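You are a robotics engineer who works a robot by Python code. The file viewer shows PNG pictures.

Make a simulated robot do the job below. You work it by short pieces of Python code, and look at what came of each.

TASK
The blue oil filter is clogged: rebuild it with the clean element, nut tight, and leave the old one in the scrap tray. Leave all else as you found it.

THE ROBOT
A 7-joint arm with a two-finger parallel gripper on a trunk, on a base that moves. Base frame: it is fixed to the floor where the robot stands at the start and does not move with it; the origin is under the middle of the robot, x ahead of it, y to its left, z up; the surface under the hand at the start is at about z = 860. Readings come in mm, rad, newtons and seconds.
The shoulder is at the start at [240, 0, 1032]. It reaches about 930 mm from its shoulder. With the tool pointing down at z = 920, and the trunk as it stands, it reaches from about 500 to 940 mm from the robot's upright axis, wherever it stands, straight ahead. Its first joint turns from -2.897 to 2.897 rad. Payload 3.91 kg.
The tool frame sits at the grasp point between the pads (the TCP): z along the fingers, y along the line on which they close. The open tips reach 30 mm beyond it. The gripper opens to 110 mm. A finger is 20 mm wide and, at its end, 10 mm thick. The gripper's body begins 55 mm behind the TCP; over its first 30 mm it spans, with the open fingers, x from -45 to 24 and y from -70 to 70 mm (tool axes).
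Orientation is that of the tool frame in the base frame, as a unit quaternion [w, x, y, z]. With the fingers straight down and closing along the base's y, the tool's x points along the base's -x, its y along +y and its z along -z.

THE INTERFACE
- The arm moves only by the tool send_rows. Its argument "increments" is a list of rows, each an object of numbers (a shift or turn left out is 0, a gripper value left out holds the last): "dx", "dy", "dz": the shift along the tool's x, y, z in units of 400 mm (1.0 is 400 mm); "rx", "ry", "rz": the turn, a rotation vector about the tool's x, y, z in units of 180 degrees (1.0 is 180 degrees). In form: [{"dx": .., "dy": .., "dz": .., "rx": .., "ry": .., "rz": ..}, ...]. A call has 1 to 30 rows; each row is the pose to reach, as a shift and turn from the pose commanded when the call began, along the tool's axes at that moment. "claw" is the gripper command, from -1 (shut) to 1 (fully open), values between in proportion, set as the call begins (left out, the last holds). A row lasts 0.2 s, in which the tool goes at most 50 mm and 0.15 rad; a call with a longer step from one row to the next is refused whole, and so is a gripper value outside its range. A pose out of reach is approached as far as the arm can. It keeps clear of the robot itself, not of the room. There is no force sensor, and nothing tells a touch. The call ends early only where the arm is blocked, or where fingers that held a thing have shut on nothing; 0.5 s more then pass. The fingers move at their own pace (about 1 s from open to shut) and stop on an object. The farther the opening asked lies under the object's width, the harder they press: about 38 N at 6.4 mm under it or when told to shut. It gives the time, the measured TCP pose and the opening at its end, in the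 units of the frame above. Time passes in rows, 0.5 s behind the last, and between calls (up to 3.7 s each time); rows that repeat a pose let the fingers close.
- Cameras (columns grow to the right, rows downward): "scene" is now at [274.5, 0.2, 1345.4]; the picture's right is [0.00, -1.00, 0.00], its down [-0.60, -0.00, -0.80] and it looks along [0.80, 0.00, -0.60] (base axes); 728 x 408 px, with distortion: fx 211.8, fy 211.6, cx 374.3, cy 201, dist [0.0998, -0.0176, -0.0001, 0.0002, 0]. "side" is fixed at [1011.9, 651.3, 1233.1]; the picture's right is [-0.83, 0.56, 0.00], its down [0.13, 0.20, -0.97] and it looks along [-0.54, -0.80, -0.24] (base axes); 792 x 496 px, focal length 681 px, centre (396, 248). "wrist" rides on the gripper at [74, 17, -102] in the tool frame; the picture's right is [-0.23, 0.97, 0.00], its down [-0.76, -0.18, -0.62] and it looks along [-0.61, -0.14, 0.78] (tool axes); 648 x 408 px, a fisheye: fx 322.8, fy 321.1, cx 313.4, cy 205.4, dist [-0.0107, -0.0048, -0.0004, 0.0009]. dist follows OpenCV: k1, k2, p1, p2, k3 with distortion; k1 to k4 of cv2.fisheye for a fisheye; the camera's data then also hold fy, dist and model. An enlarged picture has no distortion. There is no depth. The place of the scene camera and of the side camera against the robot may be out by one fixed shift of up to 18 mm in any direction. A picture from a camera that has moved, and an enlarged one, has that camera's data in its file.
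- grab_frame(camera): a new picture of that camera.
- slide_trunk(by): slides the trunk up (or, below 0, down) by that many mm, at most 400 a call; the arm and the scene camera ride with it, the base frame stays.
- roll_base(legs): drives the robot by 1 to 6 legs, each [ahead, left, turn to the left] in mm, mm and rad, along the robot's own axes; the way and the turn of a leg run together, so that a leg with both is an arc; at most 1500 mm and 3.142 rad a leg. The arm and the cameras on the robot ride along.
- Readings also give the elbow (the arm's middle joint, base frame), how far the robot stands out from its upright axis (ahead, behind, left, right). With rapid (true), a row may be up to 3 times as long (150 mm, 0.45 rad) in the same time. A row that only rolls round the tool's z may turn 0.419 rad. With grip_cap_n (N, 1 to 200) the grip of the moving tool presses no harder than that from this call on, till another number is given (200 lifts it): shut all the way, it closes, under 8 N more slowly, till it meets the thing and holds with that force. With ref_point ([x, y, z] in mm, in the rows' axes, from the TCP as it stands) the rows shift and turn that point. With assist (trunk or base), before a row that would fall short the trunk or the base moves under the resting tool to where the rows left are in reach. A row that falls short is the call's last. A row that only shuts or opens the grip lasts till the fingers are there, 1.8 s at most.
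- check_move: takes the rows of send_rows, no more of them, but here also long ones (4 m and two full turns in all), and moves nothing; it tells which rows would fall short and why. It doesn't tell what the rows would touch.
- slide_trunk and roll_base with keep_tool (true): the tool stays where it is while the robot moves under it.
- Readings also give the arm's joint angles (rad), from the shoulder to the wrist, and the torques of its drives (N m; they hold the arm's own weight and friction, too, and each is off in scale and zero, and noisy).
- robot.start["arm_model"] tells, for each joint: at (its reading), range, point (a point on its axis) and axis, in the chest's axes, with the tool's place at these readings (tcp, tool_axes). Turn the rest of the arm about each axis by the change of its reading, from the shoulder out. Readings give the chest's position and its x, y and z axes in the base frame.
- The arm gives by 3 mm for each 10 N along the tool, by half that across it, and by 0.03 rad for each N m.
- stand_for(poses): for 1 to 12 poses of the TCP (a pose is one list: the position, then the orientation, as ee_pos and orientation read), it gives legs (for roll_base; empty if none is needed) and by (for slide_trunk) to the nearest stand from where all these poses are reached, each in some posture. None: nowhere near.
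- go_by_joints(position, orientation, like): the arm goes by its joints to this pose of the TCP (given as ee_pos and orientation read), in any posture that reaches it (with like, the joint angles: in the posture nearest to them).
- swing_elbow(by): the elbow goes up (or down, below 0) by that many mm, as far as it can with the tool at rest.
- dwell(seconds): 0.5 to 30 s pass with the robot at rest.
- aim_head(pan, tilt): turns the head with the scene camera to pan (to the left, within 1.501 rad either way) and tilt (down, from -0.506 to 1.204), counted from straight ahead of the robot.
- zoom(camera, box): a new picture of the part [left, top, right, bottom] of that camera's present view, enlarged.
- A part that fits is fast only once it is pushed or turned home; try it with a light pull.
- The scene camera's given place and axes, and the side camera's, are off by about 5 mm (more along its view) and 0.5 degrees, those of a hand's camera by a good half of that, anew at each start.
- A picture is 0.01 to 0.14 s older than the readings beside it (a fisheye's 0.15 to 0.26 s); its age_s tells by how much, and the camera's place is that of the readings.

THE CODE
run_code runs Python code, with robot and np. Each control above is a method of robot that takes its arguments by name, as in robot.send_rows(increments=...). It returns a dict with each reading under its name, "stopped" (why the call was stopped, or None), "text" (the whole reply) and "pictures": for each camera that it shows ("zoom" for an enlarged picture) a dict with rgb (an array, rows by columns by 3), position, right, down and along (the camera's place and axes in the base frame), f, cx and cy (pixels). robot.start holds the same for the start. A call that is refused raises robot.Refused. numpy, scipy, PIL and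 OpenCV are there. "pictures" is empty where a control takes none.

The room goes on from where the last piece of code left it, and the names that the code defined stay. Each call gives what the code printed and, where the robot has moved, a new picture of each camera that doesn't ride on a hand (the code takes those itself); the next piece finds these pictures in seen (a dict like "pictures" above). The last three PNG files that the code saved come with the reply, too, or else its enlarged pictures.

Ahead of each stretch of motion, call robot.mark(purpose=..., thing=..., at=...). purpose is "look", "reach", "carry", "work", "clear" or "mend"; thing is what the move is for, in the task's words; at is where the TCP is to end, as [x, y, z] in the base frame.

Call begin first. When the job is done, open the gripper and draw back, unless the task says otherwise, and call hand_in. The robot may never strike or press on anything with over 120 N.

Request:
begin()

```text
The code runs in /workdir/runs/start0.
clock: 0.0
ee_pos: [486.3, 270.6, 1106.5]
orientation: [0.001, -0.001, 1.0, 0.0]
gripper_width: 110.0
joint angles: [0.302, 2.002, -1.049, 1.958, -0.955, 1.836, -1.283]
joint torques: [0.16, 12.98, 6.19, -4.0, 0.0, -0.05, -0.1]
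elbow: [553.2, -66.1, 1196.8]
trunk travel left (down, up): [-547.0, 136.0]
robot x, y, heading: [1.7, -2.6, 0.002]
stands out: [628.0, 340.0, 341.0, 340.0]
chest position: [139.8, 0.2, 1030.3]
chest axes: [[1.0, 0.0, 0.0], [0.0, 1.0, 0.0], [0.0, 0.0, 1.0]]
head pan, tilt: [0.002, 0.637]
at 0 s; pictures: scene, side
```

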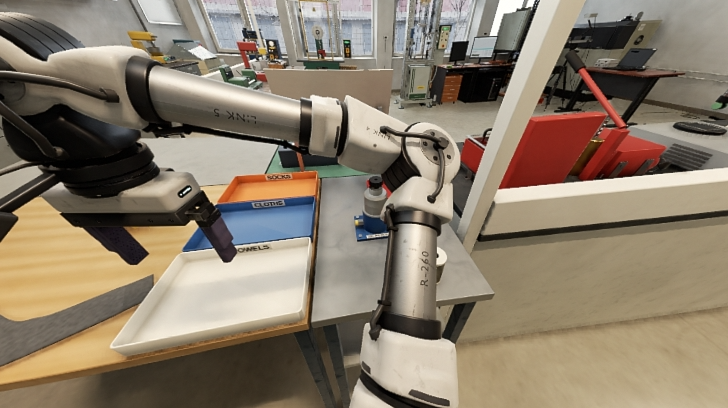

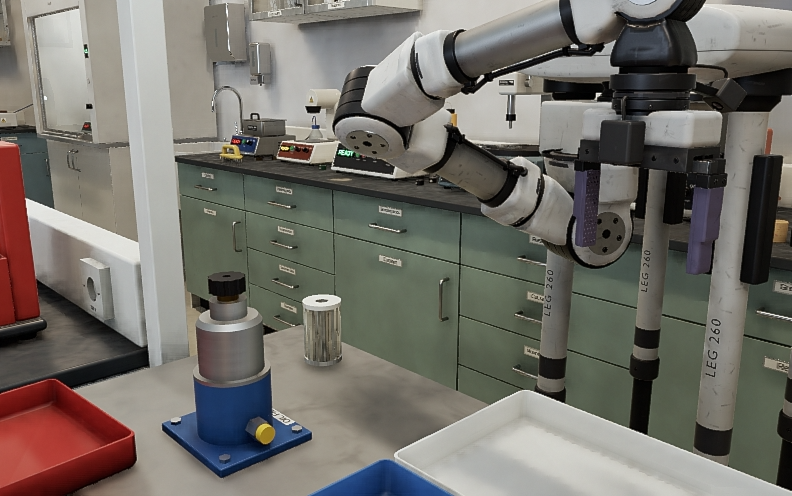

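```python
print(robot.start.keys())
print(robot.start['arm_model'])
for k,v in robot.start['pictures'].items():
    print(k,{a:b for a,b in v.items() if a!='rgb'})
z1=robot.zoom(camera='side',box=[140,250,380,490])
z2=robot.zoom(camera='scene',box=[260,120,500,330])
w=robot.grab_frame(camera='wrist')
from PIL import Image
print(w['pictures'].keys(), z1['pictures'].keys())
Image.fromarray(z1['pictures']['zoom']['rgb']).save('a.png')
Image.fromarray(z2['pictures']['zoom']['rgb']).save('b.png')
Image.fromarray(w['pictures']['wrist']['rgb']).save('c.png')
for p in (z1['pictures']['zoom'],z2['pictures']['zoom'],w['pictures']['wrist']):
    print({a:b for a,b in p.items() if a!='rgb'},p['rgb'].shape)
```

```text
dict_keys(['stopped', 'text', 'clock', 'ee_pos', 'orientation', 'gripper_width', 'joint angles', 'joint torques', 'elbow', 'trunk travel left (down, up)', 'robot x, y, heading', 'stands out', 'chest position', 'chest axes', 'head pan, tilt', 'pictures', 'arm_model'])
{'at': [0.30124, 2.00137, -1.04912, 1.95808, -0.95504, 1.83539, -1.28334], 'range': [[-2.86234, 2.86234], [-1.15192, 2.16421], [-2.56563, 2.56563], [0.03491, 2.56563], [-2.86234, 2.86234], [-2.00713, 2.00713], [-3.00197, 3.00197]], 'point': [[100.0, 0.0, 100.0], [100.0, 0.0, 0.0], [193.7, -29.1, 45.1], [414.5, -65.7, 166.2], [412.1, 44.0, 216.1], [345.2, 270.6, 280.1], [345.2, 270.6, 210.1]], 'axis': [[0.0, 0.0, -1.0], [-0.2967, -0.955, 0.0], [0.8678, -0.2696, 0.4174], [-0.4934, -0.3686, 0.7878], [-0.2735, 0.9256, 0.2617], [-0.959, -0.2833, -0.0001], [0.0001, 0.0002, -1.0]], 'slides': [False, False, False, False, False, False, False], 'tcp': [345.2, 270.6, 75.1], 'tool_axes': [[-1.0, 0.0003, -0.0001], [0.0003, 1.0, 0.0002], [0.0001, 0.0002, -1.0]]}
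scene {'position': array([2.7450e+02, 2.0000e-01, 1.3454e+03]), 'right': array([ 0.0018, -1.    ,  0.    ]), 'down': array([-0.5951, -0.0011, -0.8036]), 'along': array([ 0.8036,  0.0015, -0.5951]), 'f': 211.8, 'cx': 374.3, 'cy': 201.0, 'fy': 211.6, 'dist': array([ 0.0998, -0.0176, -0.0001,  0.0002,  0.    ]), 'model': 'radial', 'age_s': 0.095}
wrist {'position': array([ 412.7,  288.2, 1208.5]), 'right': array([2.285e-01, 9.736e-01, 7.000e-04]), 'down': array([ 0.7607, -0.179 ,  0.6238]), 'along': array([ 0.6075, -0.142 , -0.7815]), 'f': 322.8, 'cx': 313.4, 'cy': 205.4, 'fy': 321.1, 'dist': array([-0.0107, -0.0048, -0.0004,  0.0009]), 'model': 'fisheye', 'age_s': 0.205}
side {'position': array([1011.9,  651.3, 1233.1]), 'right': array([-0.8283,  0.5602,  0.    ]), 'down': array([ 0.1335,  0.1974, -0.9712]), 'along': array([-0.5441, -0.8045, -0.2383]), 'f': 681.4, 'cx': 396.0, 'cy': 248.0, 'age_s': 0.105}
dict_keys(['wrist']) dict_keys(['zoom'])
{'position': array([1011.9,  651.3, 1233.1]), 'right': array([-0.8283,  0.5602,  0.    ]), 'down': array([ 0.1335,  0.1974, -0.9712]), 'along': array([-0.5441, -0.8045, -0.2383]), 'f': 1408.2, 'cx': 677.1, 'cy': -4.1, 'age_s': 0.105} (496, 792, 3)
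{'position': array([2.7450e+02, 2.0000e-01, 1.3454e+03]), 'right': array([ 0.0018, -1.    ,  0.    ]), 'down': array([-0.5951, -0.0011, -0.8036]), 'along': array([ 0.8036,  0.0015, -0.5951]), 'f': 422.4, 'cx': 353.4, 'cy': 159.3, 'age_s': 0.095} (409, 728, 3)
{'position': array([ 412.7,  288.2, 1208.5]), 'right': array([2.285e-01, 9.736e-01, 7.000e-04]), 'down': array([ 0.7607, -0.179 ,  0.6238]), 'along': array([ 0.6075, -0.142 , -0.7815]), 'f': 322.8, 'cx': 313.4, 'cy': 205.4, 'fy': 321.1, 'dist': array([-0.0107, -0.0048, -0.0004,  0.0009]), 'model': 'fisheye', 'age_s': 0.205} (408, 648, 3)
at 0 s; pictures: a.png, b.png, c.png
```

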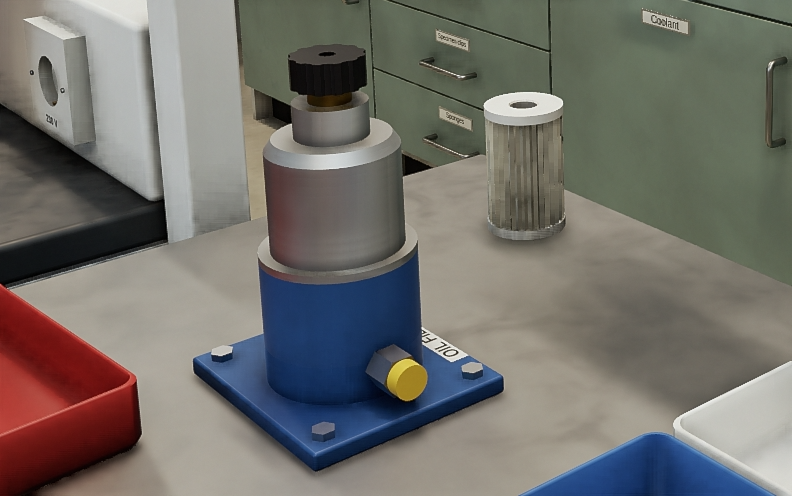

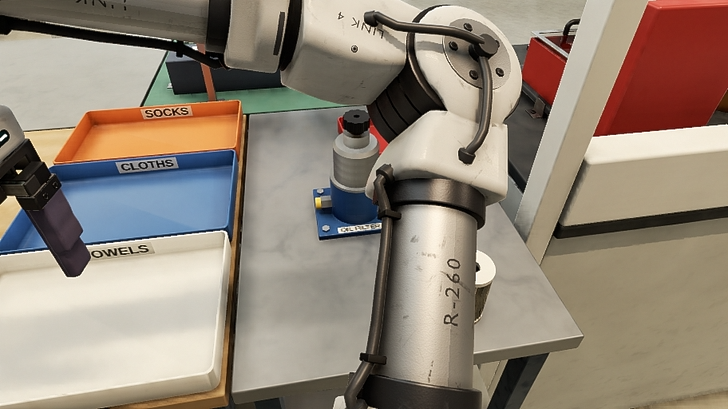

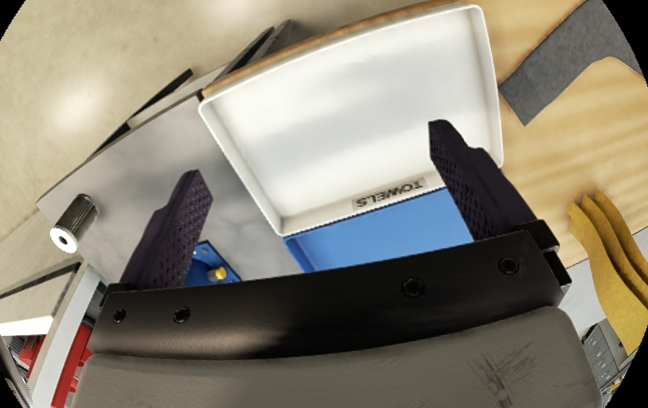

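```python
import cv2
from scipy.spatial.transform import Rotation as Rot
def ray(p,u,v):
    if 'dist' in p and p.get('model')=='fisheye':
        K=np.array([[p['f'],0,p['cx']],[0,p['fy'],p['cy']],[0,0,1]])
        x,y=cv2.fisheye.undistortPoints(np.array([[[u,v]]],float),K,np.array(p['dist'],float))[0,0]
    elif 'dist' in p:
        K=np.array([[p['f'],0,p['cx']],[0,p['fy'],p['cy']],[0,0,1]])
        x,y=cv2.undistortPoints(np.array([[[u,v]]],float),K,np.array(p['dist'],float))[0,0]
    else:
        x=(u-p['cx'])/p['f'];y=(v-p['cy'])/p['f']
    d=x*np.array(p['right'])+y*np.array(p['down'])+np.array(p['along'])
    return np.array(p['position'],float),d/np.linalg.norm(d)
def proj(p,P):
    P=np.atleast_2d(np.array(P,float))-p['position']
    c=np.stack([P@p['right'],P@p['down'],P@p['along']],1)
    if 'dist' in p:
        K=np.array([[p['f'],0,p['cx']],[0,p['fy'],p['cy']],[0,0,1]])
        if p.get('model')=='fisheye':
            return cv2.fisheye.projectPoints(c[None],np.zeros(3),np.zeros(3),K,np.array(p['dist'],float))[0][0]
        return cv2.projectPoints(c,np.zeros(3),np.zeros(3),K,np.array(p['dist'],float))[0][:,0]
    return np.stack([p['cx']+p['f']*c[:,0]/c[:,2],p['cy']+p['f']*c[:,1]/c[:,2]],1)
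def onz(p,u,v,z):
    o,d=ray(p,u,v);return o+d*(z-o[2])/d[2]
def tri(*rs):
    A=np.zeros((3,3));b=np.zeros(3)
    for o,d in rs:
        M=np.eye(3)-np.outer(d,d);A+=M;b+=M@o
    P=np.linalg.solve(A,b)
    return P,[round(float(np.linalg.norm(np.cross(P-o,d))),1) for o,d in rs]
def Z(cam,box,name=None):
    p=robot.zoom(camera=cam,box=box)['pictures']['zoom']
    if name: Image.fromarray(p['rgb']).save(name)
    return p
def info(p): print({a:b for a,b in p.items() if a!='rgb'},p['rgb'].shape)
np.set_printoptions(precision=3,suppress=True)
s1=Z('side',[162,260,294,343],'a.png')
c1=Z('scene',[345,170,410,245],'b.png')
s2=Z('side',[256,288,388,371],'c.png')
for p in (s1,c1,s2): info(p)
sA=z1['pictures']['zoom'];cA=z2['pictures']['zoom'];w0=w['pictures']['wrist']
```

```text
{'position': array([1011.9,  651.3, 1233.1]), 'right': array([-0.828,  0.56 ,  0.   ]), 'down': array([ 0.134,  0.197, -0.971]), 'along': array([-0.544, -0.804, -0.238]), 'f': 4071.8, 'cx': 1400.0, 'cy': -71.7, 'age_s': 0.105} (496, 792, 3)
{'position': array([ 274.5,    0.2, 1345.4]), 'right': array([ 0.002, -1.   ,  0.   ]), 'down': array([-0.595, -0.001, -0.804]), 'along': array([ 0.804,  0.002, -0.595]), 'f': 1156.7, 'cx': 346.7, 'cy': 169.0, 'age_s': 0.095} (409, 728, 3)
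{'position': array([1011.9,  651.3, 1233.1]), 'right': array([-0.828,  0.56 ,  0.   ]), 'down': array([ 0.134,  0.197, -0.971]), 'along': array([-0.544, -0.804, -0.238]), 'f': 4071.8, 'cx': 838.2, 'cy': -239.0, 'age_s': 0.105} (496, 792, 3)
at 0 s; pictures: a.png, b.png, c.png
```

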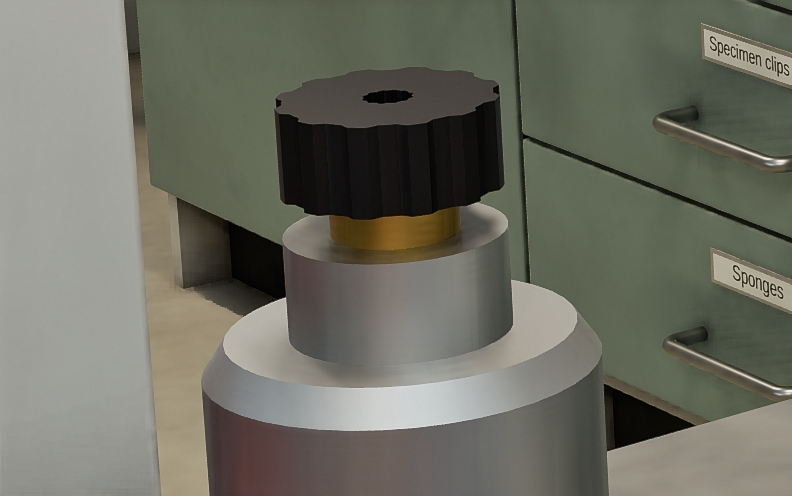

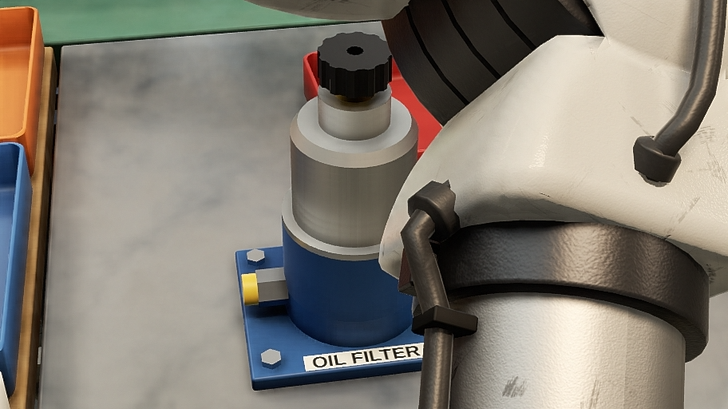

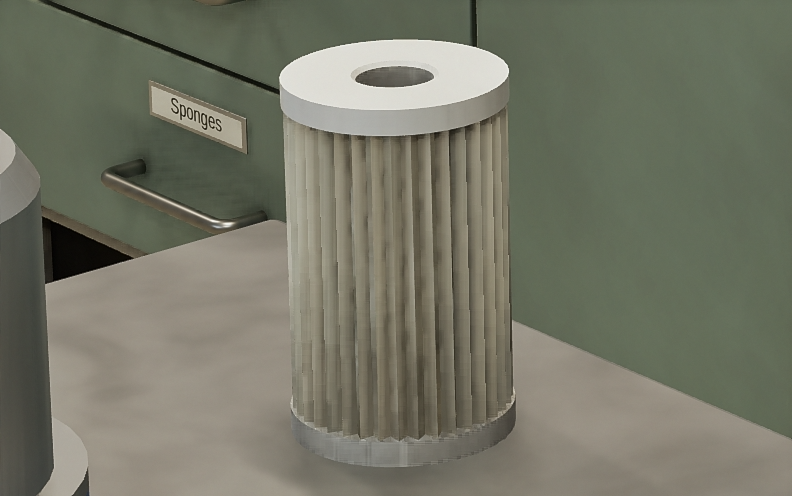

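```python
print('nut top',tri(ray(s1,387,96),ray(c1,354.5,51)))
print('elem top side+wrist',tri(ray(s2,394,75),ray(w0,64,240)))
print('elem top side+scene',tri(ray(s2,394,75),ray(cA,474,268)))
print('yellow',tri(ray(sA,408,381),ray(c1,244,289)), tri(ray(sA,408,381),ray(w0,222,273)))
print('bolt near-left',tri(ray(sA,473,368),ray(c1,271,356)))
print('bolt far-left',tri(ray(sA,323,429),ray(c1,255,255)))
print('table corner',tri(ray(s2,275,220),ray(cA,583,336)),tri(ray(s2,275,220),ray(w0,37,203)))
s3=Z('side',[560,140,760,290],'a.png')
c3=Z('scene',[70,170,260,280],'b.png')
w3=Z('wrist',[20,150,260,300],'c.png')
for p in (s3,c3,w3): info(p)
```

```text
nut top (array([ 781.537,   -1.703, 1041.419]), [2.8, 2.8])
elem top side+wrist (array([ 597.874, -143.896,  941.683]), [1.4, 1.4])
elem top side+scene (array([ 599.857, -141.437,  942.478]), [1.6, 1.6])
yellow (array([772.9  ,  61.701, 887.934]), [1.4, 1.4]) (array([768.694,  52.368, 882.692]), [1.4, 1.4])
bolt near-left (array([730.959,  44.749, 874.926]), [2.2, 2.2])
bolt far-left (array([816.265,  59.137, 875.703]), [2.2, 2.2])
table corner (array([ 563.643, -282.155,  857.356]), [2.2, 2.2]) (array([ 560.681, -285.45 ,  855.046]), [0.8, 0.8])
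{'position': array([1011.9,  651.3, 1233.1]), 'right': array([-0.828,  0.56 ,  0.   ]), 'down': array([ 0.134,  0.197, -0.971]), 'along': array([-0.544, -0.804, -0.238]), 'f': 2253.1, 'cx': -477.0, 'cy': 357.1, 'age_s': 0.105} (496, 792, 3)
{'position': array([ 274.5,    0.2, 1345.4]), 'right': array([ 0.002, -1.   ,  0.   ]), 'down': array([-0.595, -0.001, -0.804]), 'along': array([ 0.804,  0.002, -0.595]), 'f': 813.0, 'cx': 1098.5, 'cy': 115.8, 'age_s': 0.095} (409, 728, 3)
{'position': array([ 412.7,  288.2, 1208.5]), 'right': array([0.229, 0.974, 0.001]), 'down': array([ 0.761, -0.179,  0.624]), 'along': array([ 0.608, -0.142, -0.781]), 'f': 532.0, 'cx': 736.7, 'cy': 271.9, 'age_s': 0.205} (648, 648, 3)
at 0 s; pictures: a.png, b.png, c.png
```

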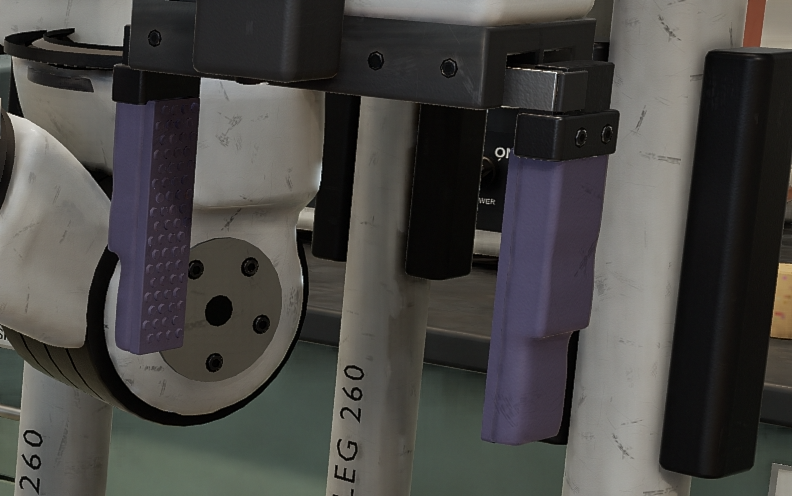

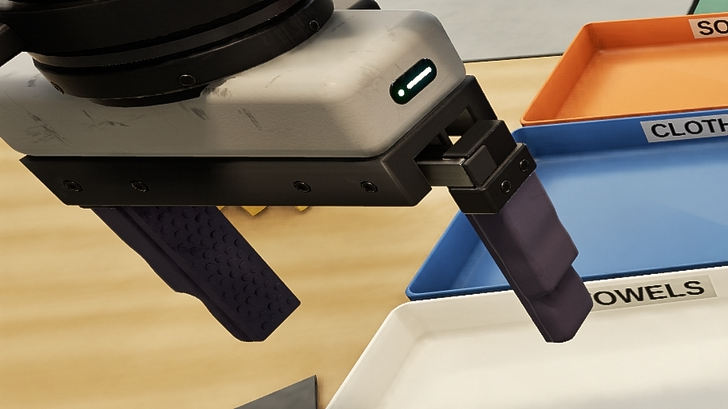

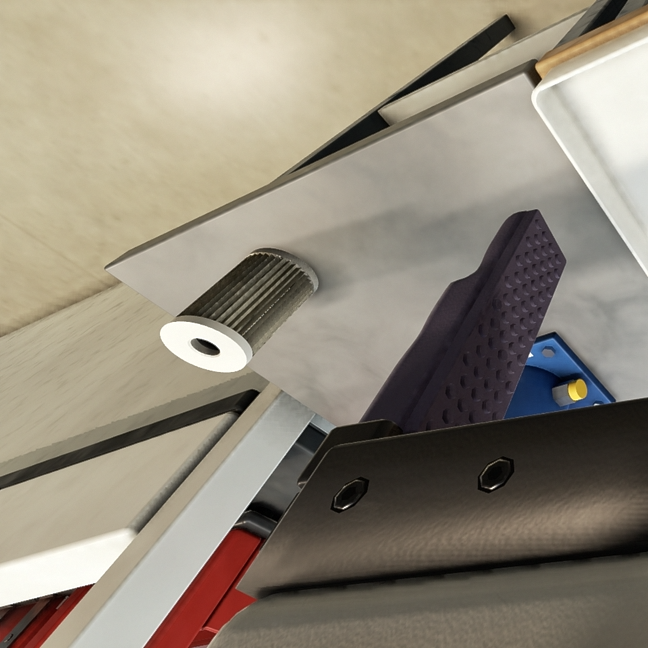

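```python
def Rq(q): return Rot.from_quat([q[1],q[2],q[3],q[0]]).as_matrix()
def qR(R):
    q=Rot.from_matrix(R).as_quat();return [q[3],q[0],q[1],q[2]]
st=robot.start
def tips(st):
    R=Rq(st['orientation']);P=np.array(st['ee_pos']);g=st['gripper_width']/2
    return np.array([P+R@np.array([x,y,30]) for y in(-g,g) for x in(-10,10)])
T=tips(st);print(T)
for p in (s3,c3,w3,w0): print(proj(p,T))
def crop(p,box,name,k=4,pts=None):
    im=Image.fromarray(p['rgb']).crop(box);im=im.resize((im.width*k,im.height*k),Image.BICUBIC)
    a=np.array(im)
    if pts is not None:
        for u,v in pts: cv2.drawMarker(a,(int((u+.5-box[0])*k),int((v+.5-box[1])*k)),(0,255,0),cv2.MARKER_CROSS,9,1)
    Image.fromarray(a).save(name)
crop(s3,(80,280,620,480),'a.png',2,proj(s3,T))
crop(c3,(180,250,640,380),'b.png',2,proj(c3,T))
s4=Z('side',[0,330,264,496],'c.png');info(s4)
```

```text
[[ 496.47  215.62 1076.52]
 [ 476.47  215.58 1076.48]
 [ 496.25  325.62 1076.52]
 [ 476.25  325.58 1076.48]]
[[139.536 347.853]
 [184.501 339.247]
 [473.631 430.697]
 [519.144 419.273]]
[[582.387 316.802]
 [556.728 356.869]
 [318.328 316.833]
 [279.533 356.903]]
[[569.612 253.728]
 [540.209 199.05 ]
 [935.166 180.703]
 [934.815 113.232]]
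[[215.304 194.788]
 [200.007 163.581]
 [427.47  153.26 ]
 [425.303 116.25 ]]
{'position': array([1011.9,  651.3, 1233.1]), 'right': array([-0.828,  0.56 ,  0.   ]), 'down': array([ 0.134,  0.197, -0.971]), 'along': array([-0.544, -0.804, -0.238]), 'f': 2035.9, 'cx': 1183.2, 'cy': -245.0, 'age_s': 0.105} (496, 792, 3)
at 0 s; pictures: a.png, b.png, c.png
```

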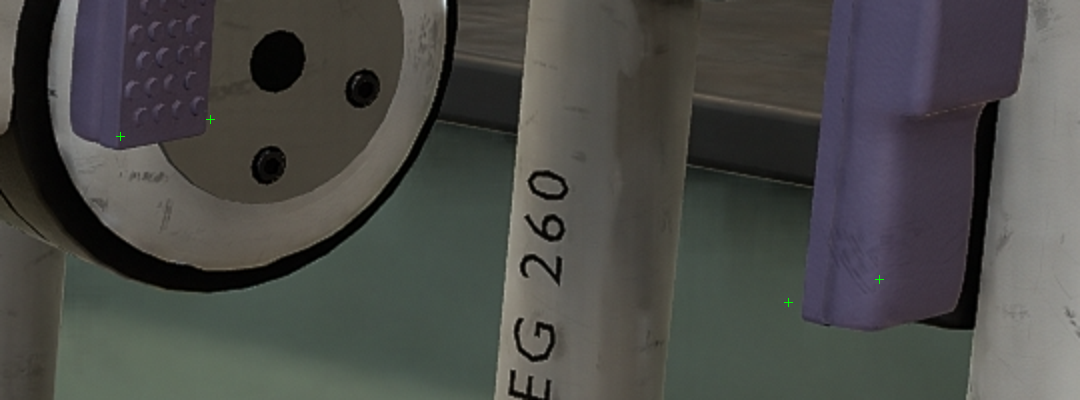

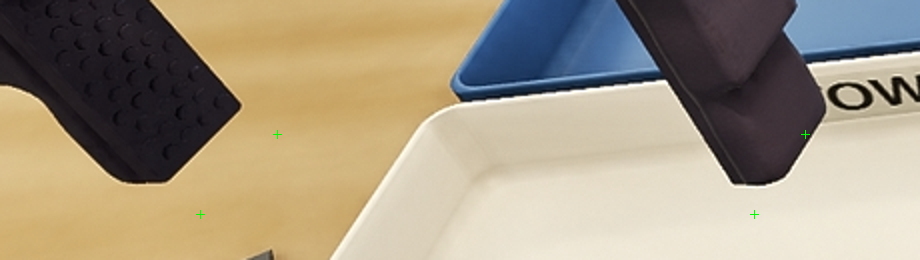

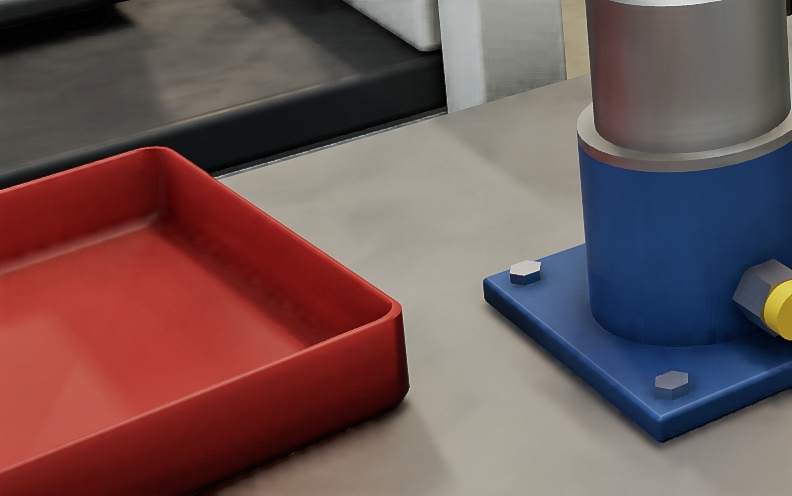

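```python
S0=st['pictures']['side'];C0=st['pictures']['scene']
print('tray bottom corner',onz(s4,405,400,858))
for z in (890,895):
    print('tray rim',onz(s4,398,303,z),onz(s4,158,147,z),onz(s4,0,470,z),onz(s4,0,190,z))
print('table right edge',onz(s4,220,177,858),onz(s4,445,113,858),onz(s4,570,80,858))
print('table scene',[onz(cA,u,v,858) for u,v in [(233,397),(583,336),(248,115),(365,106)]])
print('plate',[onz(sA,u,v,868) for u,v in [(193,360),(316,458),(504,377)]])
am=st['arm_model']
def fk(q,chest=None):
    R=np.eye(3);t=np.zeros(3);pts=[]
    for i in range(7):
        a=np.array(am['axis'][i]);p=np.array(am['point'][i])
        pts.append(R@p+t)
        Ri=Rot.from_rotvec(a/np.linalg.norm(a)*(q[i]-am['at'][i])).as_matrix()
        t=R@(p-Ri@p)+t;R=R@Ri
    return R@np.array(am['tcp'])+t,R@np.array(am['tool_axes']).T,np.array(pts)
R0=np.diag([-1.,1,-1])
def Ryaw(a): return Rot.from_rotvec([0,0,a]).as_matrix()@R0
cmdP=np.array([485.5,270.6,1105.8]);cmdY=0.0
def mkrows(poses):
    R=Ryaw(cmdY);rows=[]
    for x,y,z,a in poses:
        d=R.T@(np.array([x,y,z])-cmdP)/400
        rows.append(dict(dx=float(d[0]),dy=float(d[1]),dz=float(d[2]),rz=float(-(a-cmdY)/np.pi)))
    return rows
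for yaw in (0,-np.pi/2,-np.pi,-3.6,-4.2,-4.7,np.pi/2,2.2,np.pi):
    a=np.r_[cmdP,0];b=np.array([780,0,1105,yaw])
    r=robot.check_move(increments=mkrows([a+(b-a)*t for t in np.linspace(0,1,21)[1:]]))
    print(round(yaw,2),r['text'])
print(r.keys())
```

```text
tray bottom corner [884.668  -5.544 858.   ]
tray rim [882.334 -12.922 890.   ] [ 930.182 -194.624  890.   ] [1002.523   23.145  890.   ] [ 985.584 -185.951  890.   ]
tray rim [884.222  -3.242 895.   ] [ 931.373 -182.296  895.   ] [1002.66    32.299  895.   ] [ 985.967 -173.75   895.   ]
table right edge [ 905.624 -226.375  858.   ] [ 809.908 -240.799  858.   ] [ 751.262 -246.754  858.   ]
table scene [array([492.392, 133.261, 858.   ]), array([ 565.304, -283.741,  858.   ]), array([1100.377,  239.827,  858.   ]), array([1142.03 ,  -25.294,  858.   ])]
plate [array([844.172, -54.447, 868.   ]), array([823.192,  72.269, 868.   ]), array([715.998,  53.936, 868.   ])]
0 every row is in reach
-1.57 every row is in reach
-3.14 every row is in reach
-3.6 every row is in reach
-4.2 every row is in reach
-4.7 every row is in reach
1.57 would fall short: row 14, 15, 16, 17, 18, 19, 20 (row 14: joint 6, 7 at its end (1 is at the shoulder); short by 15.0 mm and 0.052 rad; another posture of the arm reaches the last pose; with assist the robot looks for a place from which the rows are in reach)
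2.2 would fall short: row 11, 12, 13, 14, 15, 16, 17, 18, 19, 20 (row 11: joint 6, 7 at its end (1 is at the shoulder); short by 4.0 mm and 0.017 rad; another posture of the arm reaches the last pose; with assist the robot looks for a place from which the rows are in reach)
3.14 would fall short: row 9, 10, 11, 12, 13, 14, 15, 16, 17, 18, 19, 20 (row 9: joint 6, 7 at its end (1 is at the shoulder); short by 10.0 mm and 0.087 rad; another posture of the arm reaches the last pose; with assist the robot looks for a place from which the rows are in reach)
dict_keys(['stopped', 'text', 'would fall short', 'pictures'])
at 0 s; pictures: scene, side
```

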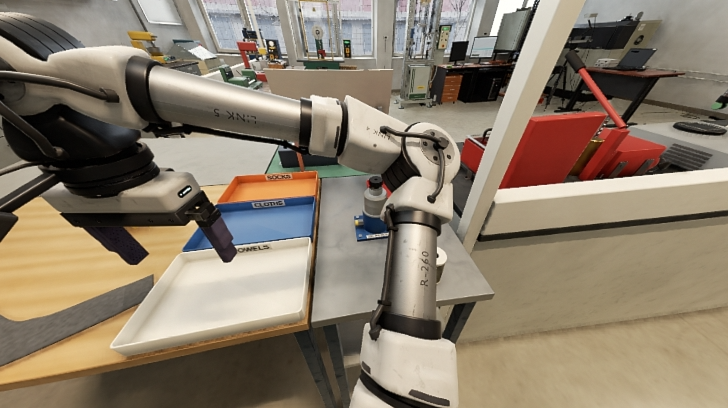

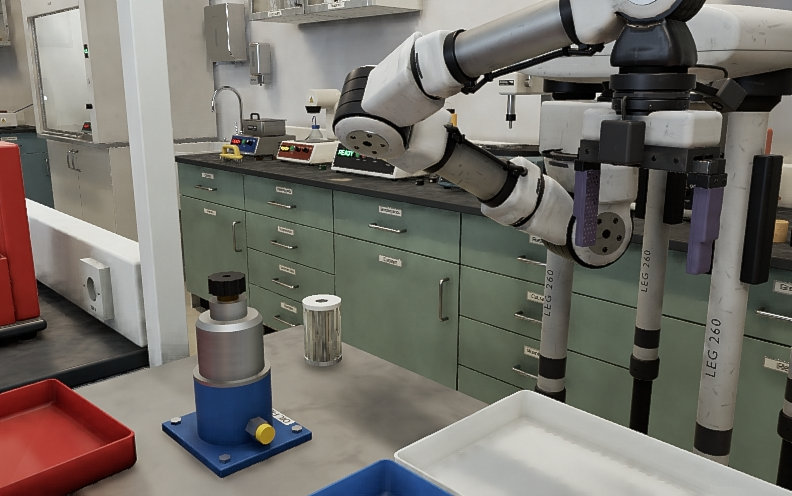

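```python
def line(a,b,n): a=np.array(a,float);b=np.array(b,float);return [a+(b-a)*t for t in np.linspace(0,1,n+1)[1:]]
a=np.r_[cmdP,0]
r=robot.check_move(increments=mkrows(line(a,[780,0,1105,-4.0],15)+line([780,0,1105,-4.0],[780,0,1050,-5.5],15)));print(r['text'])
r=robot.check_move(increments=mkrows(line(a,[780,0,1105,0],15)+line([780,0,1105,0],[780,0,1050,1.5],15)));print(r['text'])
for z in (1000,940):
    r=robot.check_move(increments=mkrows(line(a,[780,0,1105,0],10)+line([780,0,1105,0],[900,-60,z,0],5)+line([900,-60,z,0],[1000,-60,z,0],10)));print(r['text'])
r=robot.check_move(increments=mkrows(line(a,[780,0,1105,0],10)+line([780,0,1105,0],[780,0,1305,0],10)));print(r['text'])
print(robot.stand_for(poses=[[975,-70,940]+qR(R0),[599,-142,935]+qR(R0),[780,0,1160]+qR(R0),[640,60,895]+qR(R0)])['text'])
```

```text
every row is in reach
would fall short: row 22, 23, 24, 25, 26, 27, 28, 29, 30 (row 22: joint 6, 7 at its end (1 is at the shoulder); short by 2.0 mm and 0.052 rad; another posture of the arm reaches the last pose; with assist the robot looks for a place from which the rows are in reach)
would fall short: row 19, 20, 21, 22, 23, 24, 25 (row 19: joint 7 at its end (1 is at the shoulder); short by 5.0 mm and 0.0 rad; no clear posture reaches the last pose from here; it does with the base 200.0 mm ahead and 0.0 to the left; with assist the robot looks for a place from which the rows are in reach)
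would fall short: row 21, 22, 23, 24, 25 (row 21: joint 7 at its end (1 is at the shoulder); short by 11.0 mm and 0.0 rad; no clear posture reaches the last pose from here; it does with the base 100.0 mm ahead and 0.0 to the left; it does with the tool turned by [0.0, -0.524, 0.0] rad about the base axes; with assist the robot looks for a place from which the rows are in reach)
would fall short: row 15, 16, 17, 18, 19, 20 (row 15: joint 2, 6 at its end (1 is at the shoulder); short by 5.0 mm and 0.0 rad; no clear posture reaches the last pose from here; it does with the tool turned by [0.367, -0.367, 0.0] rad about the base axes; with assist the robot looks for a place from which the rows are in reach)
legs: [[150.0, -75.0, 0.0], [0.0, 0.0, 0.262]]
by: 0.0
at 0 s; pictures: scene, side
```

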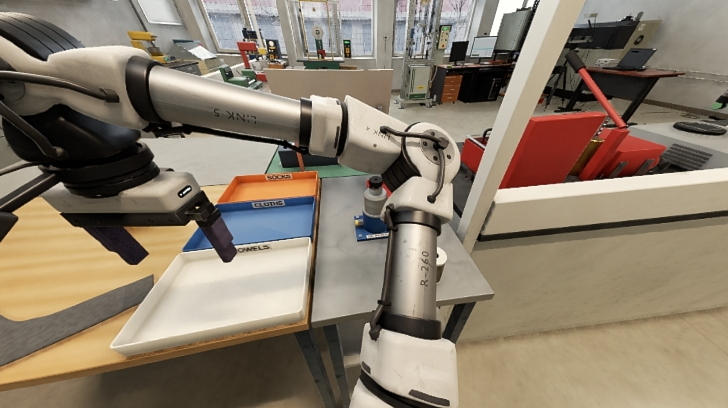

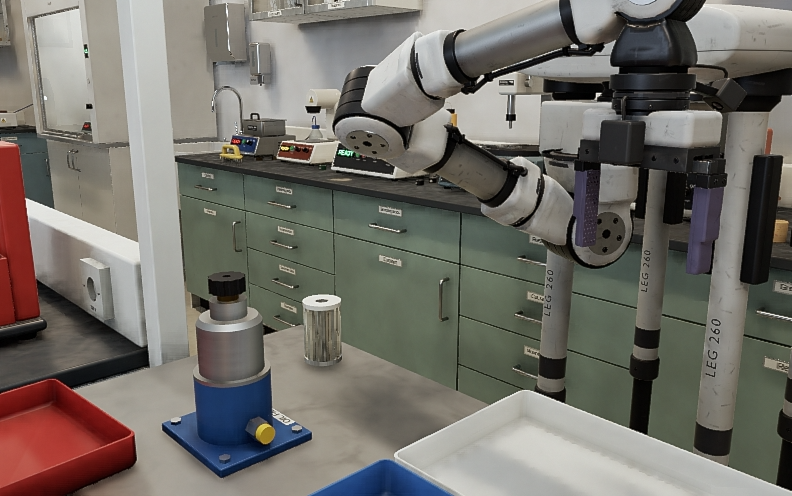

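```python
from scipy.optimize import least_squares
rg=np.array(am['range'])
def ik(P,R,chest,q0,wreg=0.5):
    mid=rg.mean(1);half=(rg[:,1]-rg[:,0])/2
    def f(q):
        p,Rr,_=fk(q)
        return np.r_[p+chest-P,300*Rot.from_matrix(Rr@R.T).as_rotvec(),wreg*(((q-mid)/half)**3)[:6]]
    lo=rg[:,0].copy();hi=rg[:,1].copy();lo[6]=-9;hi[6]=9
    s=least_squares(f,np.clip(q0,lo+1e-3,hi-1e-3),bounds=(lo,hi))
    return s.x,np.linalg.norm(s.fun[:6]),fk(s.x)[2][3]+chest
q0=np.array(am['at'])
for bx,tz in ((0,0),(0,110),(70,0),(70,110)):
    ch=np.array([140+bx,0,1030+tz]);print(bx,tz)
    for P in ([780,0,1051],[780,0,1170],[780,0,980],[650,50,890],[599,-142,935],[599,-142,1100],[965,-70,940],[965,-70,1020]):
        q,e,el=ik(np.array(P),R0,ch,q0);print('  ',P,q.round(2),round(e,1),el.round())
```

```text
0 0
   [780, 0, 1051] [ 0.78  1.92 -1.36  1.45 -1.24  1.81 -2.39] 0.0 [ 503. -212. 1160.]
   [780, 0, 1170] [ 0.68  2.08 -1.29  1.16 -1.18  2.   -2.5 ] 0.0 [ 503. -167. 1213.]
   [780, 0, 980] [ 0.81  1.83 -1.44  1.56 -1.31  1.7  -2.36] 0.0 [ 504. -227. 1128.]
   [650, 50, 890] [ 0.95  1.73 -1.48  2.1  -1.39  1.56 -1.98] 0.0 [ 476. -267. 1091.]
   [599, -142, 935] [ 1.49  1.78 -1.36  2.16 -1.28  1.62 -2.44] 0.0 [ 302. -347. 1111.]
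   [599, -142, 1100] [ 1.46  1.97 -1.08  1.91 -1.01  1.86 -2.5 ] 0.0 [ 308. -320. 1184.]
   [965, -70, 940] [ 0.19  1.7  -1.26  0.2  -1.86  1.74 -3.14] 11.5 [ 596.  -34. 1087.]
   [965, -70, 1020] [ 0.19  1.82 -1.35  0.2  -1.75  1.81 -3.14] 25.4 [ 588.  -34. 1125.]
0 110
   [780, 0, 1051] [ 0.82  1.79 -1.48  1.6  -1.35  1.65 -2.34] 0.0 [ 505. -233. 1220.]
   [780, 0, 1170] [ 0.78  1.93 -1.35  1.43 -1.23  1.82 -2.4 ] 0.0 [ 503. -209. 1274.]
   [780, 0, 980] [ 0.83  1.7  -1.58  1.64 -1.44  1.56 -2.32] 0.0 [ 508. -238. 1186.]
   [650, 50, 890] [ 0.93  1.6  -1.71  2.11 -1.62  1.43 -1.95] 0.0 [ 484. -267. 1146.]
   [599, -142, 935] [ 1.48  1.66 -1.62  2.21 -1.53  1.48 -2.41] 0.0 [ 308. -354. 1170.]
   [599, -142, 1100] [ 1.49  1.84 -1.25  2.1  -1.18  1.7  -2.46] 0.0 [ 302. -340. 1246.]
   [965, -70, 940] [ 0.19  1.56 -1.38  0.2  -1.76  1.59 -3.14] 4.1 [ 600.  -35. 1142.]
   [965, -70, 1020] [ 0.19  1.66 -1.3   0.2  -1.82  1.7  -3.14] 8.1 [ 598.  -35. 1182.]
70 0
   [780, 0, 1051] [ 0.94  1.92 -1.27  1.73 -1.17  1.8  -2.25] 0.0 [ 536. -250. 1162.]
   [780, 0, 1170] [ 0.86  2.07 -1.16  1.46 -1.07  1.99 -2.33] 0.0 [ 536. -214. 1214.]
   [780, 0, 980] [ 0.96  1.83 -1.37  1.83 -1.26  1.69 -2.22] 0.0 [ 537. -263. 1131.]
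   [650, 50, 890] [ 1.04  1.73 -1.44  2.33 -1.36  1.56 -1.84] 0.0 [ 520. -288. 1092.]
   [599, -142, 935] [ 1.68  1.77 -1.29  2.36 -1.23  1.62 -2.43] 0.0 [ 306. -352. 1111.]
   [599, -142, 1100] [ 1.65  1.95 -0.96  2.09 -0.91  1.85 -2.48] 0.0 [ 313. -328. 1183.]
   [965, -70, 940] [ 0.6   1.77 -1.58  0.98 -1.4   1.68 -2.76] 0.0 [ 621. -171. 1101.]
   [965, -70, 1020] [ 0.54  1.87 -1.54  0.83 -1.36  1.79 -2.82] 0.0 [ 622. -147. 1138.]
70 110
   [780, 0, 1051] [ 0.96  1.79 -1.43  1.87 -1.32  1.64 -2.21] 0.0 [ 539. -268. 1223.]
   [780, 0, 1170] [ 0.93  1.93 -1.26  1.71 -1.16  1.81 -2.26] 0.0 [ 536. -248. 1276.]
   [780, 0, 980] [ 0.96  1.71 -1.55  1.91 -1.44  1.55 -2.19] 0.0 [ 542. -273. 1189.]
   [650, 50, 890] [ 1.01  1.61 -1.73  2.34 -1.65  1.43 -1.81] 0.0 [ 530. -287. 1148.]
   [599, -142, 935] [ 1.66  1.66 -1.61  2.41 -1.54  1.48 -2.39] 0.0 [ 312. -360. 1172.]
   [599, -142, 1100] [ 1.68  1.83 -1.16  2.29 -1.11  1.69 -2.44] 0.0 [ 306. -346. 1245.]
   [965, -70, 940] [ 0.63  1.62 -1.64  1.05 -1.49  1.54 -2.73] 0.0 [ 622. -183. 1155.]
   [965, -70, 1020] [ 0.62  1.73 -1.59  1.01 -1.42  1.64 -2.74] 0.0 [ 621. -177. 1196.]
at 0 s; pictures: none, as the robot has not moved
```

```python
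robot.mark(purpose='reach',thing='nut of the blue oil filter',at=[545,271,1206])
r=robot.slide_trunk(by=100);print(r['text'])
r=robot.roll_base(legs=[[60,0,0]]);print(r['text'])
last=r
```

```text
clock: 1.8
ee_pos: [485.1, 270.4, 1206.7]
orientation: [0.001, -0.001, 1.0, 0.0]
gripper_width: 110.0
joint angles: [0.302, 2.004, -1.049, 1.957, -0.953, 1.834, -1.285]
joint torques: [-0.1, 13.54, 6.44, -4.2, 0.1, 0.03, -0.13]
elbow: [554.9, -67.1, 1296.4]
trunk travel left (down, up): [-647.0, 36.0]
robot x, y, heading: [1.7, -2.6, 0.002]
stands out: [628.0, 340.0, 341.0, 340.0]
chest position: [138.9, -0.5, 1129.9]
chest axes: [[1.0, 0.0, -0.0002], [0.0, 1.0, 0.0], [0.0002, 0.0, 1.0]]
head pan, tilt: [0.002, 0.637]
clock: 3.1
ee_pos: [545.6, 269.6, 1205.9]
orientation: [0.001, -0.001, 1.0, 0.0]
gripper_width: 110.0
joint angles: [0.302, 2.004, -1.049, 1.955, -0.953, 1.836, -1.285]
joint torques: [0.13, 12.94, 6.26, -4.13, 0.04, -0.03, -0.12]
elbow: [612.2, -63.0, 1297.9]
trunk travel left (down, up): [-645.0, 37.0]
robot x, y, heading: [58.2, -0.2, -0.0]
stands out: [628.0, 340.0, 341.0, 340.0]
chest position: [200.9, -1.4, 1129.8]
chest axes: [[1.0, 0.0, -0.0007], [0.0, 1.0, 0.0], [0.0007, 0.0, 1.0]]
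head pan, tilt: [0.002, 0.637]
at 3 s; pictures: scene, side
```

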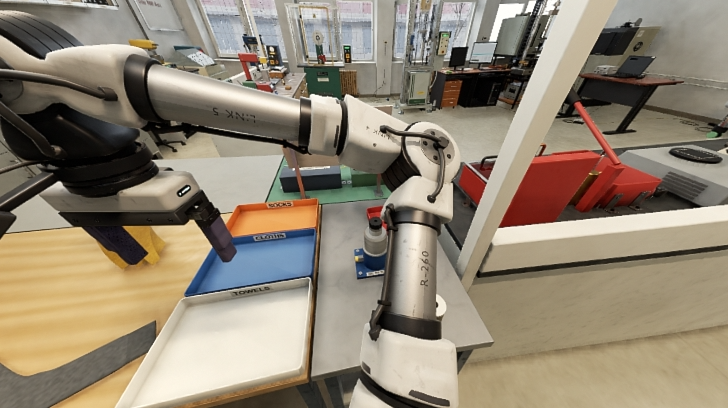

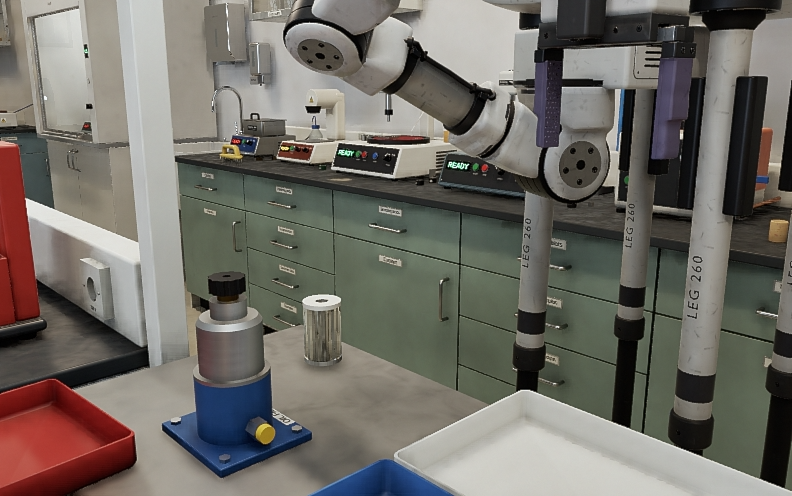

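```python
cmdP=np.array([545.4,270.0,1206.0]);cmdY=0.0
LOG=[]
def claw(wd): return float(np.clip(wd/55-1,-1,1))
def send(poses,wd=None,**kw):
    global cmdP,cmdY,last
    if wd is not None: kw['claw']=claw(wd)
    r=robot.send_rows(increments=mkrows(poses),**kw)
    cmdP=np.array(poses[-1][:3],float);cmdY=float(poses[-1][3]);last=r
    R=Rq(r['orientation']);e=Rot.from_matrix(R@Ryaw(cmdY).T).as_rotvec()
    LOG.append((cmdP.copy(),cmdY,r['ee_pos'],r['orientation'],r['gripper_width'],r['joint angles'],r['joint torques']))
    print('t',r['clock'],'stop',r['stopped'],'cmd',cmdP.round(1),round(cmdY,3),'pos',r['ee_pos'],'rot err',e.round(3),'w',r['gripper_width'])
    print('   q',r['joint angles'],'tau',r['joint torques'],'elbow',r['elbow'],'chest',r['chest position'])
    if r['stopped']: print(r['text']); raise RuntimeError('stopped')
    return r
def here(): return np.r_[cmdP,cmdY]
def path(wps,v=40,wv=0.145,rad=25,acc=15,v_end=None):
    # rounded path through waypoints, eased at both ends
    pts=[here()]+[np.array(p,float) for p in wps]
    k=v/wv
    dist=lambda a,b:max(np.linalg.norm((b-a)[:3]),abs(b[3]-a[3])*k)
    dense=[pts[0]]
    for i in range(1,len(pts)-1):
        a,b,c=pts[i-1:i+2];la=np.linalg.norm((b-a)[:3]);lc=np.linalg.norm((c-b)[:3])
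        p=b+(a-b)*min(rad/max(la,1e-6),.5);q=b+(c-b)*min(rad/max(lc,1e-6),.5)
        dense+=[(1-t)**2*p+2*t*(1-t)*b+t*t*q for t in np.linspace(0,1,12)]
    dense.append(pts[-1]);dense=np.array(dense)
    s=np.r_[0,np.cumsum([dist(a,b) for a,b in zip(dense[:-1],dense[1:])])]
    ae=v_end or acc;n=1
    while True:
        sp=np.array([min(v,acc*(i+1),ae*(n-i)) for i in range(n)],float)
        if sp.sum()>=s[-1]:break
        n+=1
    ss=np.cumsum(sp)/sp.sum()*s[-1]
    return [np.array([np.interp(x,s,dense[:,j]) for j in range(4)]) for x in ss]
def W(name=None):
    p=robot.grab_frame(camera='wrist')['pictures']['wrist']
    if name: Image.fromarray(p['rgb']).save(name)
    return p
s5=Z('side',[520,50,720,190]);st5=last
ps=path([[779,-1,1092,-1.5*np.pi]],acc=20)
print(len(ps),robot.check_move(increments=mkrows(ps[1::2]))['text'])
robot.mark(purpose='reach',thing='nut of the blue oil filter',at=[779,-1,1092])
send(ps[:26],wd=62)
wA=W('a.png');stA=last
```

```text
34 every row is in reach
t 8.7 stop None cmd [ 725.9   60.6 1117.9] -3.641 pos [726.6, 61.8, 1117.1] rot err [ 0.004  0.001 -0.006] w 61.7
   q [0.909, 1.955, -1.312, 1.918, -1.117, 1.663, 1.585] tau [-0.13, 15.27, 7.43, -3.13, -0.08, 0.0, -0.14] elbow [529.0, -240.0, 1272.8] chest [200.8, -1.4, 1130.0]
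at 9 s; pictures: scene, side, a.png
```

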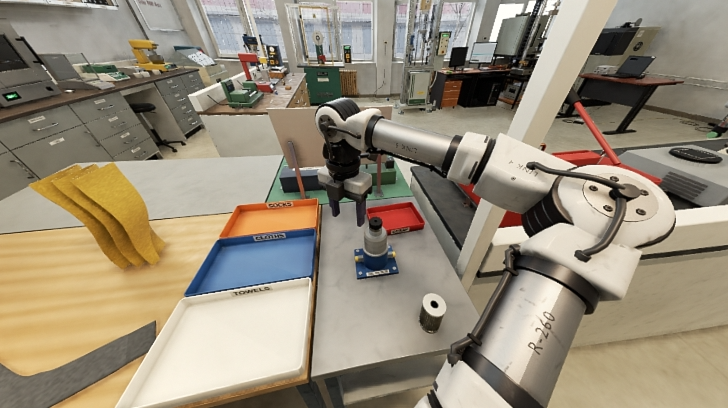

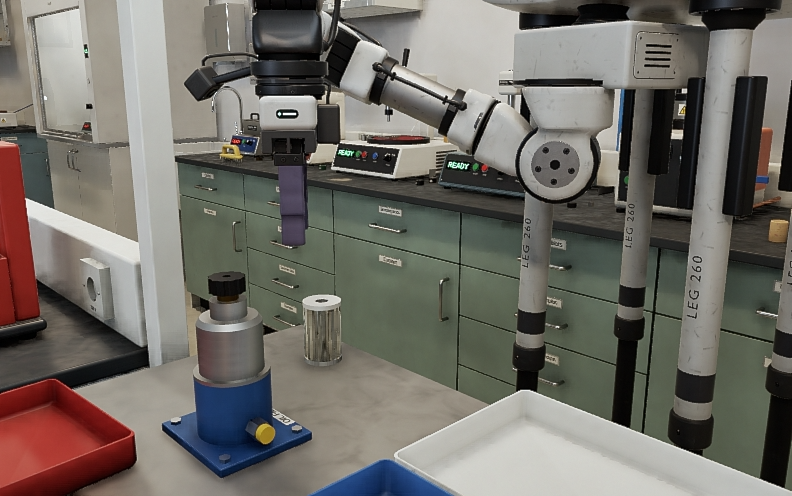

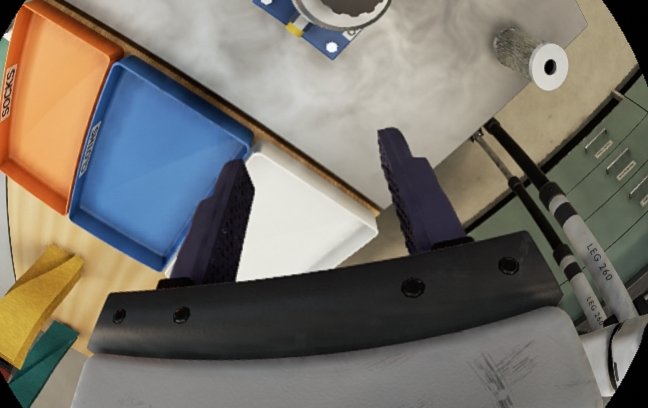

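```python
c6=Z('scene',[310,190,450,290],'a.png');info(c6)
c6f=Z('scene',[315,180,400,245]);s6f=Z('side',[225,170,357,253])
c6e=Z('scene',[400,285,470,345])
wAz=Z('wrist',[480,10,590,110])
send(path([[779,-1,1092,-1.5*np.pi]],acc=20))
wB=W('b.png');stB=last
s7=Z('side',[162,225,294,320],'c.png');info(s7)
c7=Z('scene',[345,190,410,250])
```

```text
{'position': array([ 335.2,    0.3, 1444.1]), 'right': array([ 0.002, -1.   ,  0.   ]), 'down': array([-0.595, -0.001, -0.804]), 'along': array([ 0.804,  0.001, -0.595]), 'f': 877.6, 'cx': 341.1, 'cy': 45.6, 'age_s': 0.109} (409, 728, 3)
t 10.9 stop None cmd [ 779.   -1. 1092.] -4.712 pos [779.6, -0.6, 1094.0] rot err [0.001 0.001 0.003] w 61.7
   q [0.951, 1.918, -1.41, 1.782, -1.196, 1.646, 2.442] tau [-0.07, 16.05, 7.51, -2.67, -0.07, -0.09, -0.13] elbow [524.5, -254.0, 1256.7] chest [200.7, -1.4, 1130.0]
{'position': array([1011.9,  651.3, 1233.1]), 'right': array([-0.828,  0.56 ,  0.   ]), 'down': array([ 0.134,  0.197, -0.971]), 'along': array([-0.544, -0.804, -0.238]), 'f': 3557.5, 'cx': 1273.1, 'cy': 120.1, 'age_s': 0.099} (496, 792, 3)
at 11 s; pictures: scene, side, a.png, b.png, c.png
```

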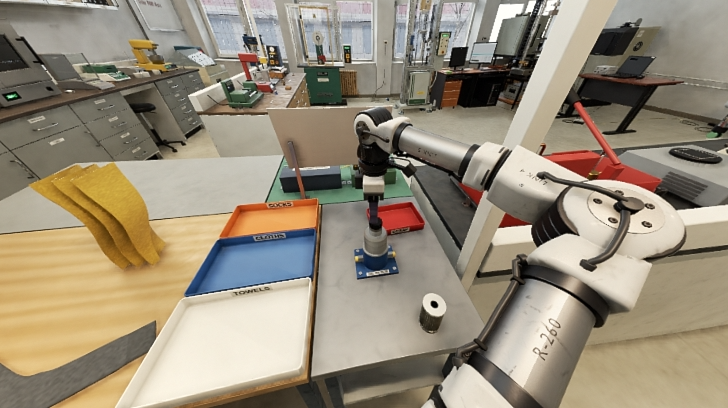

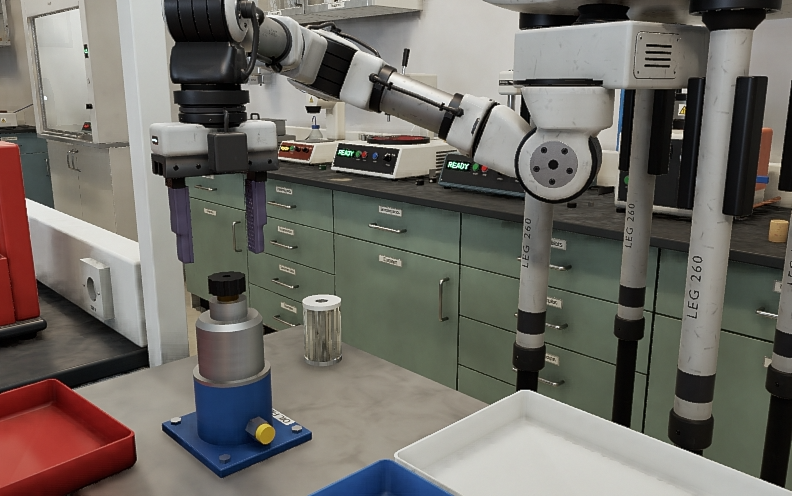

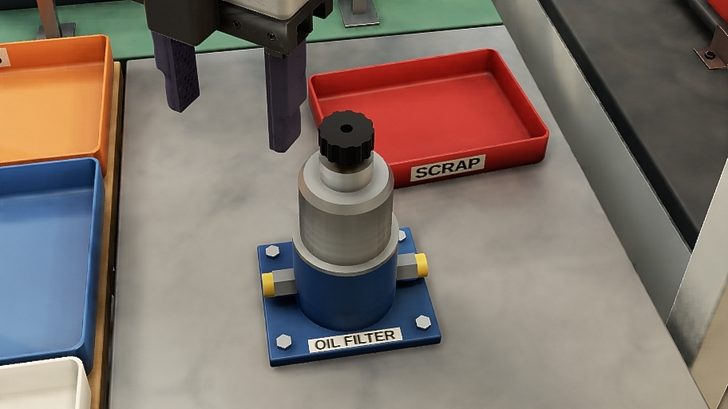

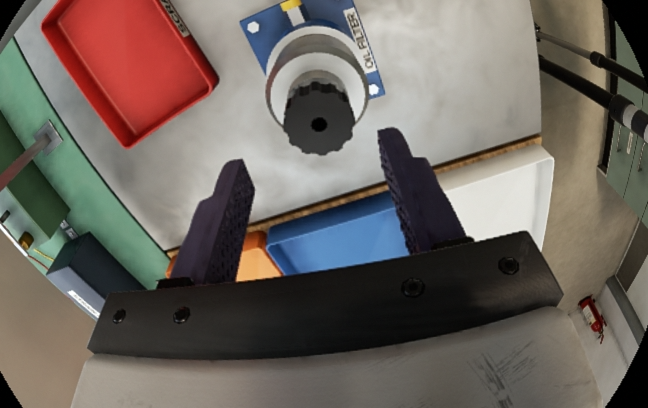

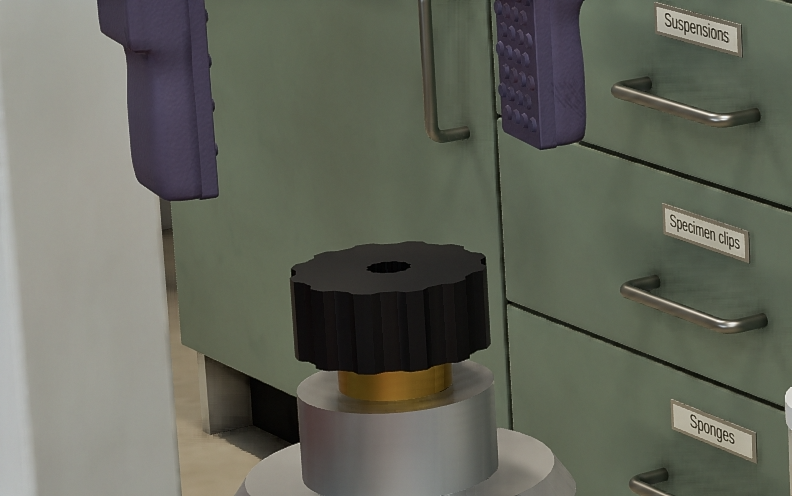

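```python
wBz=Z('wrist',[210,50,420,210]);info(wBz)
T=tips(stB);print(T)
print('side',proj(s7,T));print('scene',proj(c7,T));print('wrist',proj(wBz,T))
crop(s7,(100,80,620,320),'a.png',2,proj(s7,T))
crop(c7,(200,60,560,360),'b.png',3,proj(c7,T))
crop(wBz,(0,130,648,520),'c.png',2,proj(wBz,T))
```

```text
{'position': array([ 763.1,  -74.6, 1195.8]), 'right': array([-0.974,  0.225,  0.003]), 'down': array([0.178, 0.762, 0.623]), 'along': array([ 0.138,  0.607, -0.782]), 'f': 875.9, 'cx': 318.4, 'cy': 558.8, 'age_s': 0.199} (648, 648, 3)
[[ 810.379    9.53  1063.971]
 [ 810.436  -10.47  1063.942]
 [ 748.679    9.355 1064.058]
 [ 748.736  -10.645 1064.029]]
side [[244.704 177.072]
 [210.259 155.33 ]
 [553.454 131.86 ]
 [513.702 112.155]]
scene [[322.036 128.817]
 [369.602 128.836]
 [320.417 228.491]
 [372.21  228.506]]
wrist [[168.418 506.472]
 [129.37  412.363]
 [505.919 439.879]
 [493.671 334.165]]
at 11 s; pictures: a.png, b.png, c.png
```

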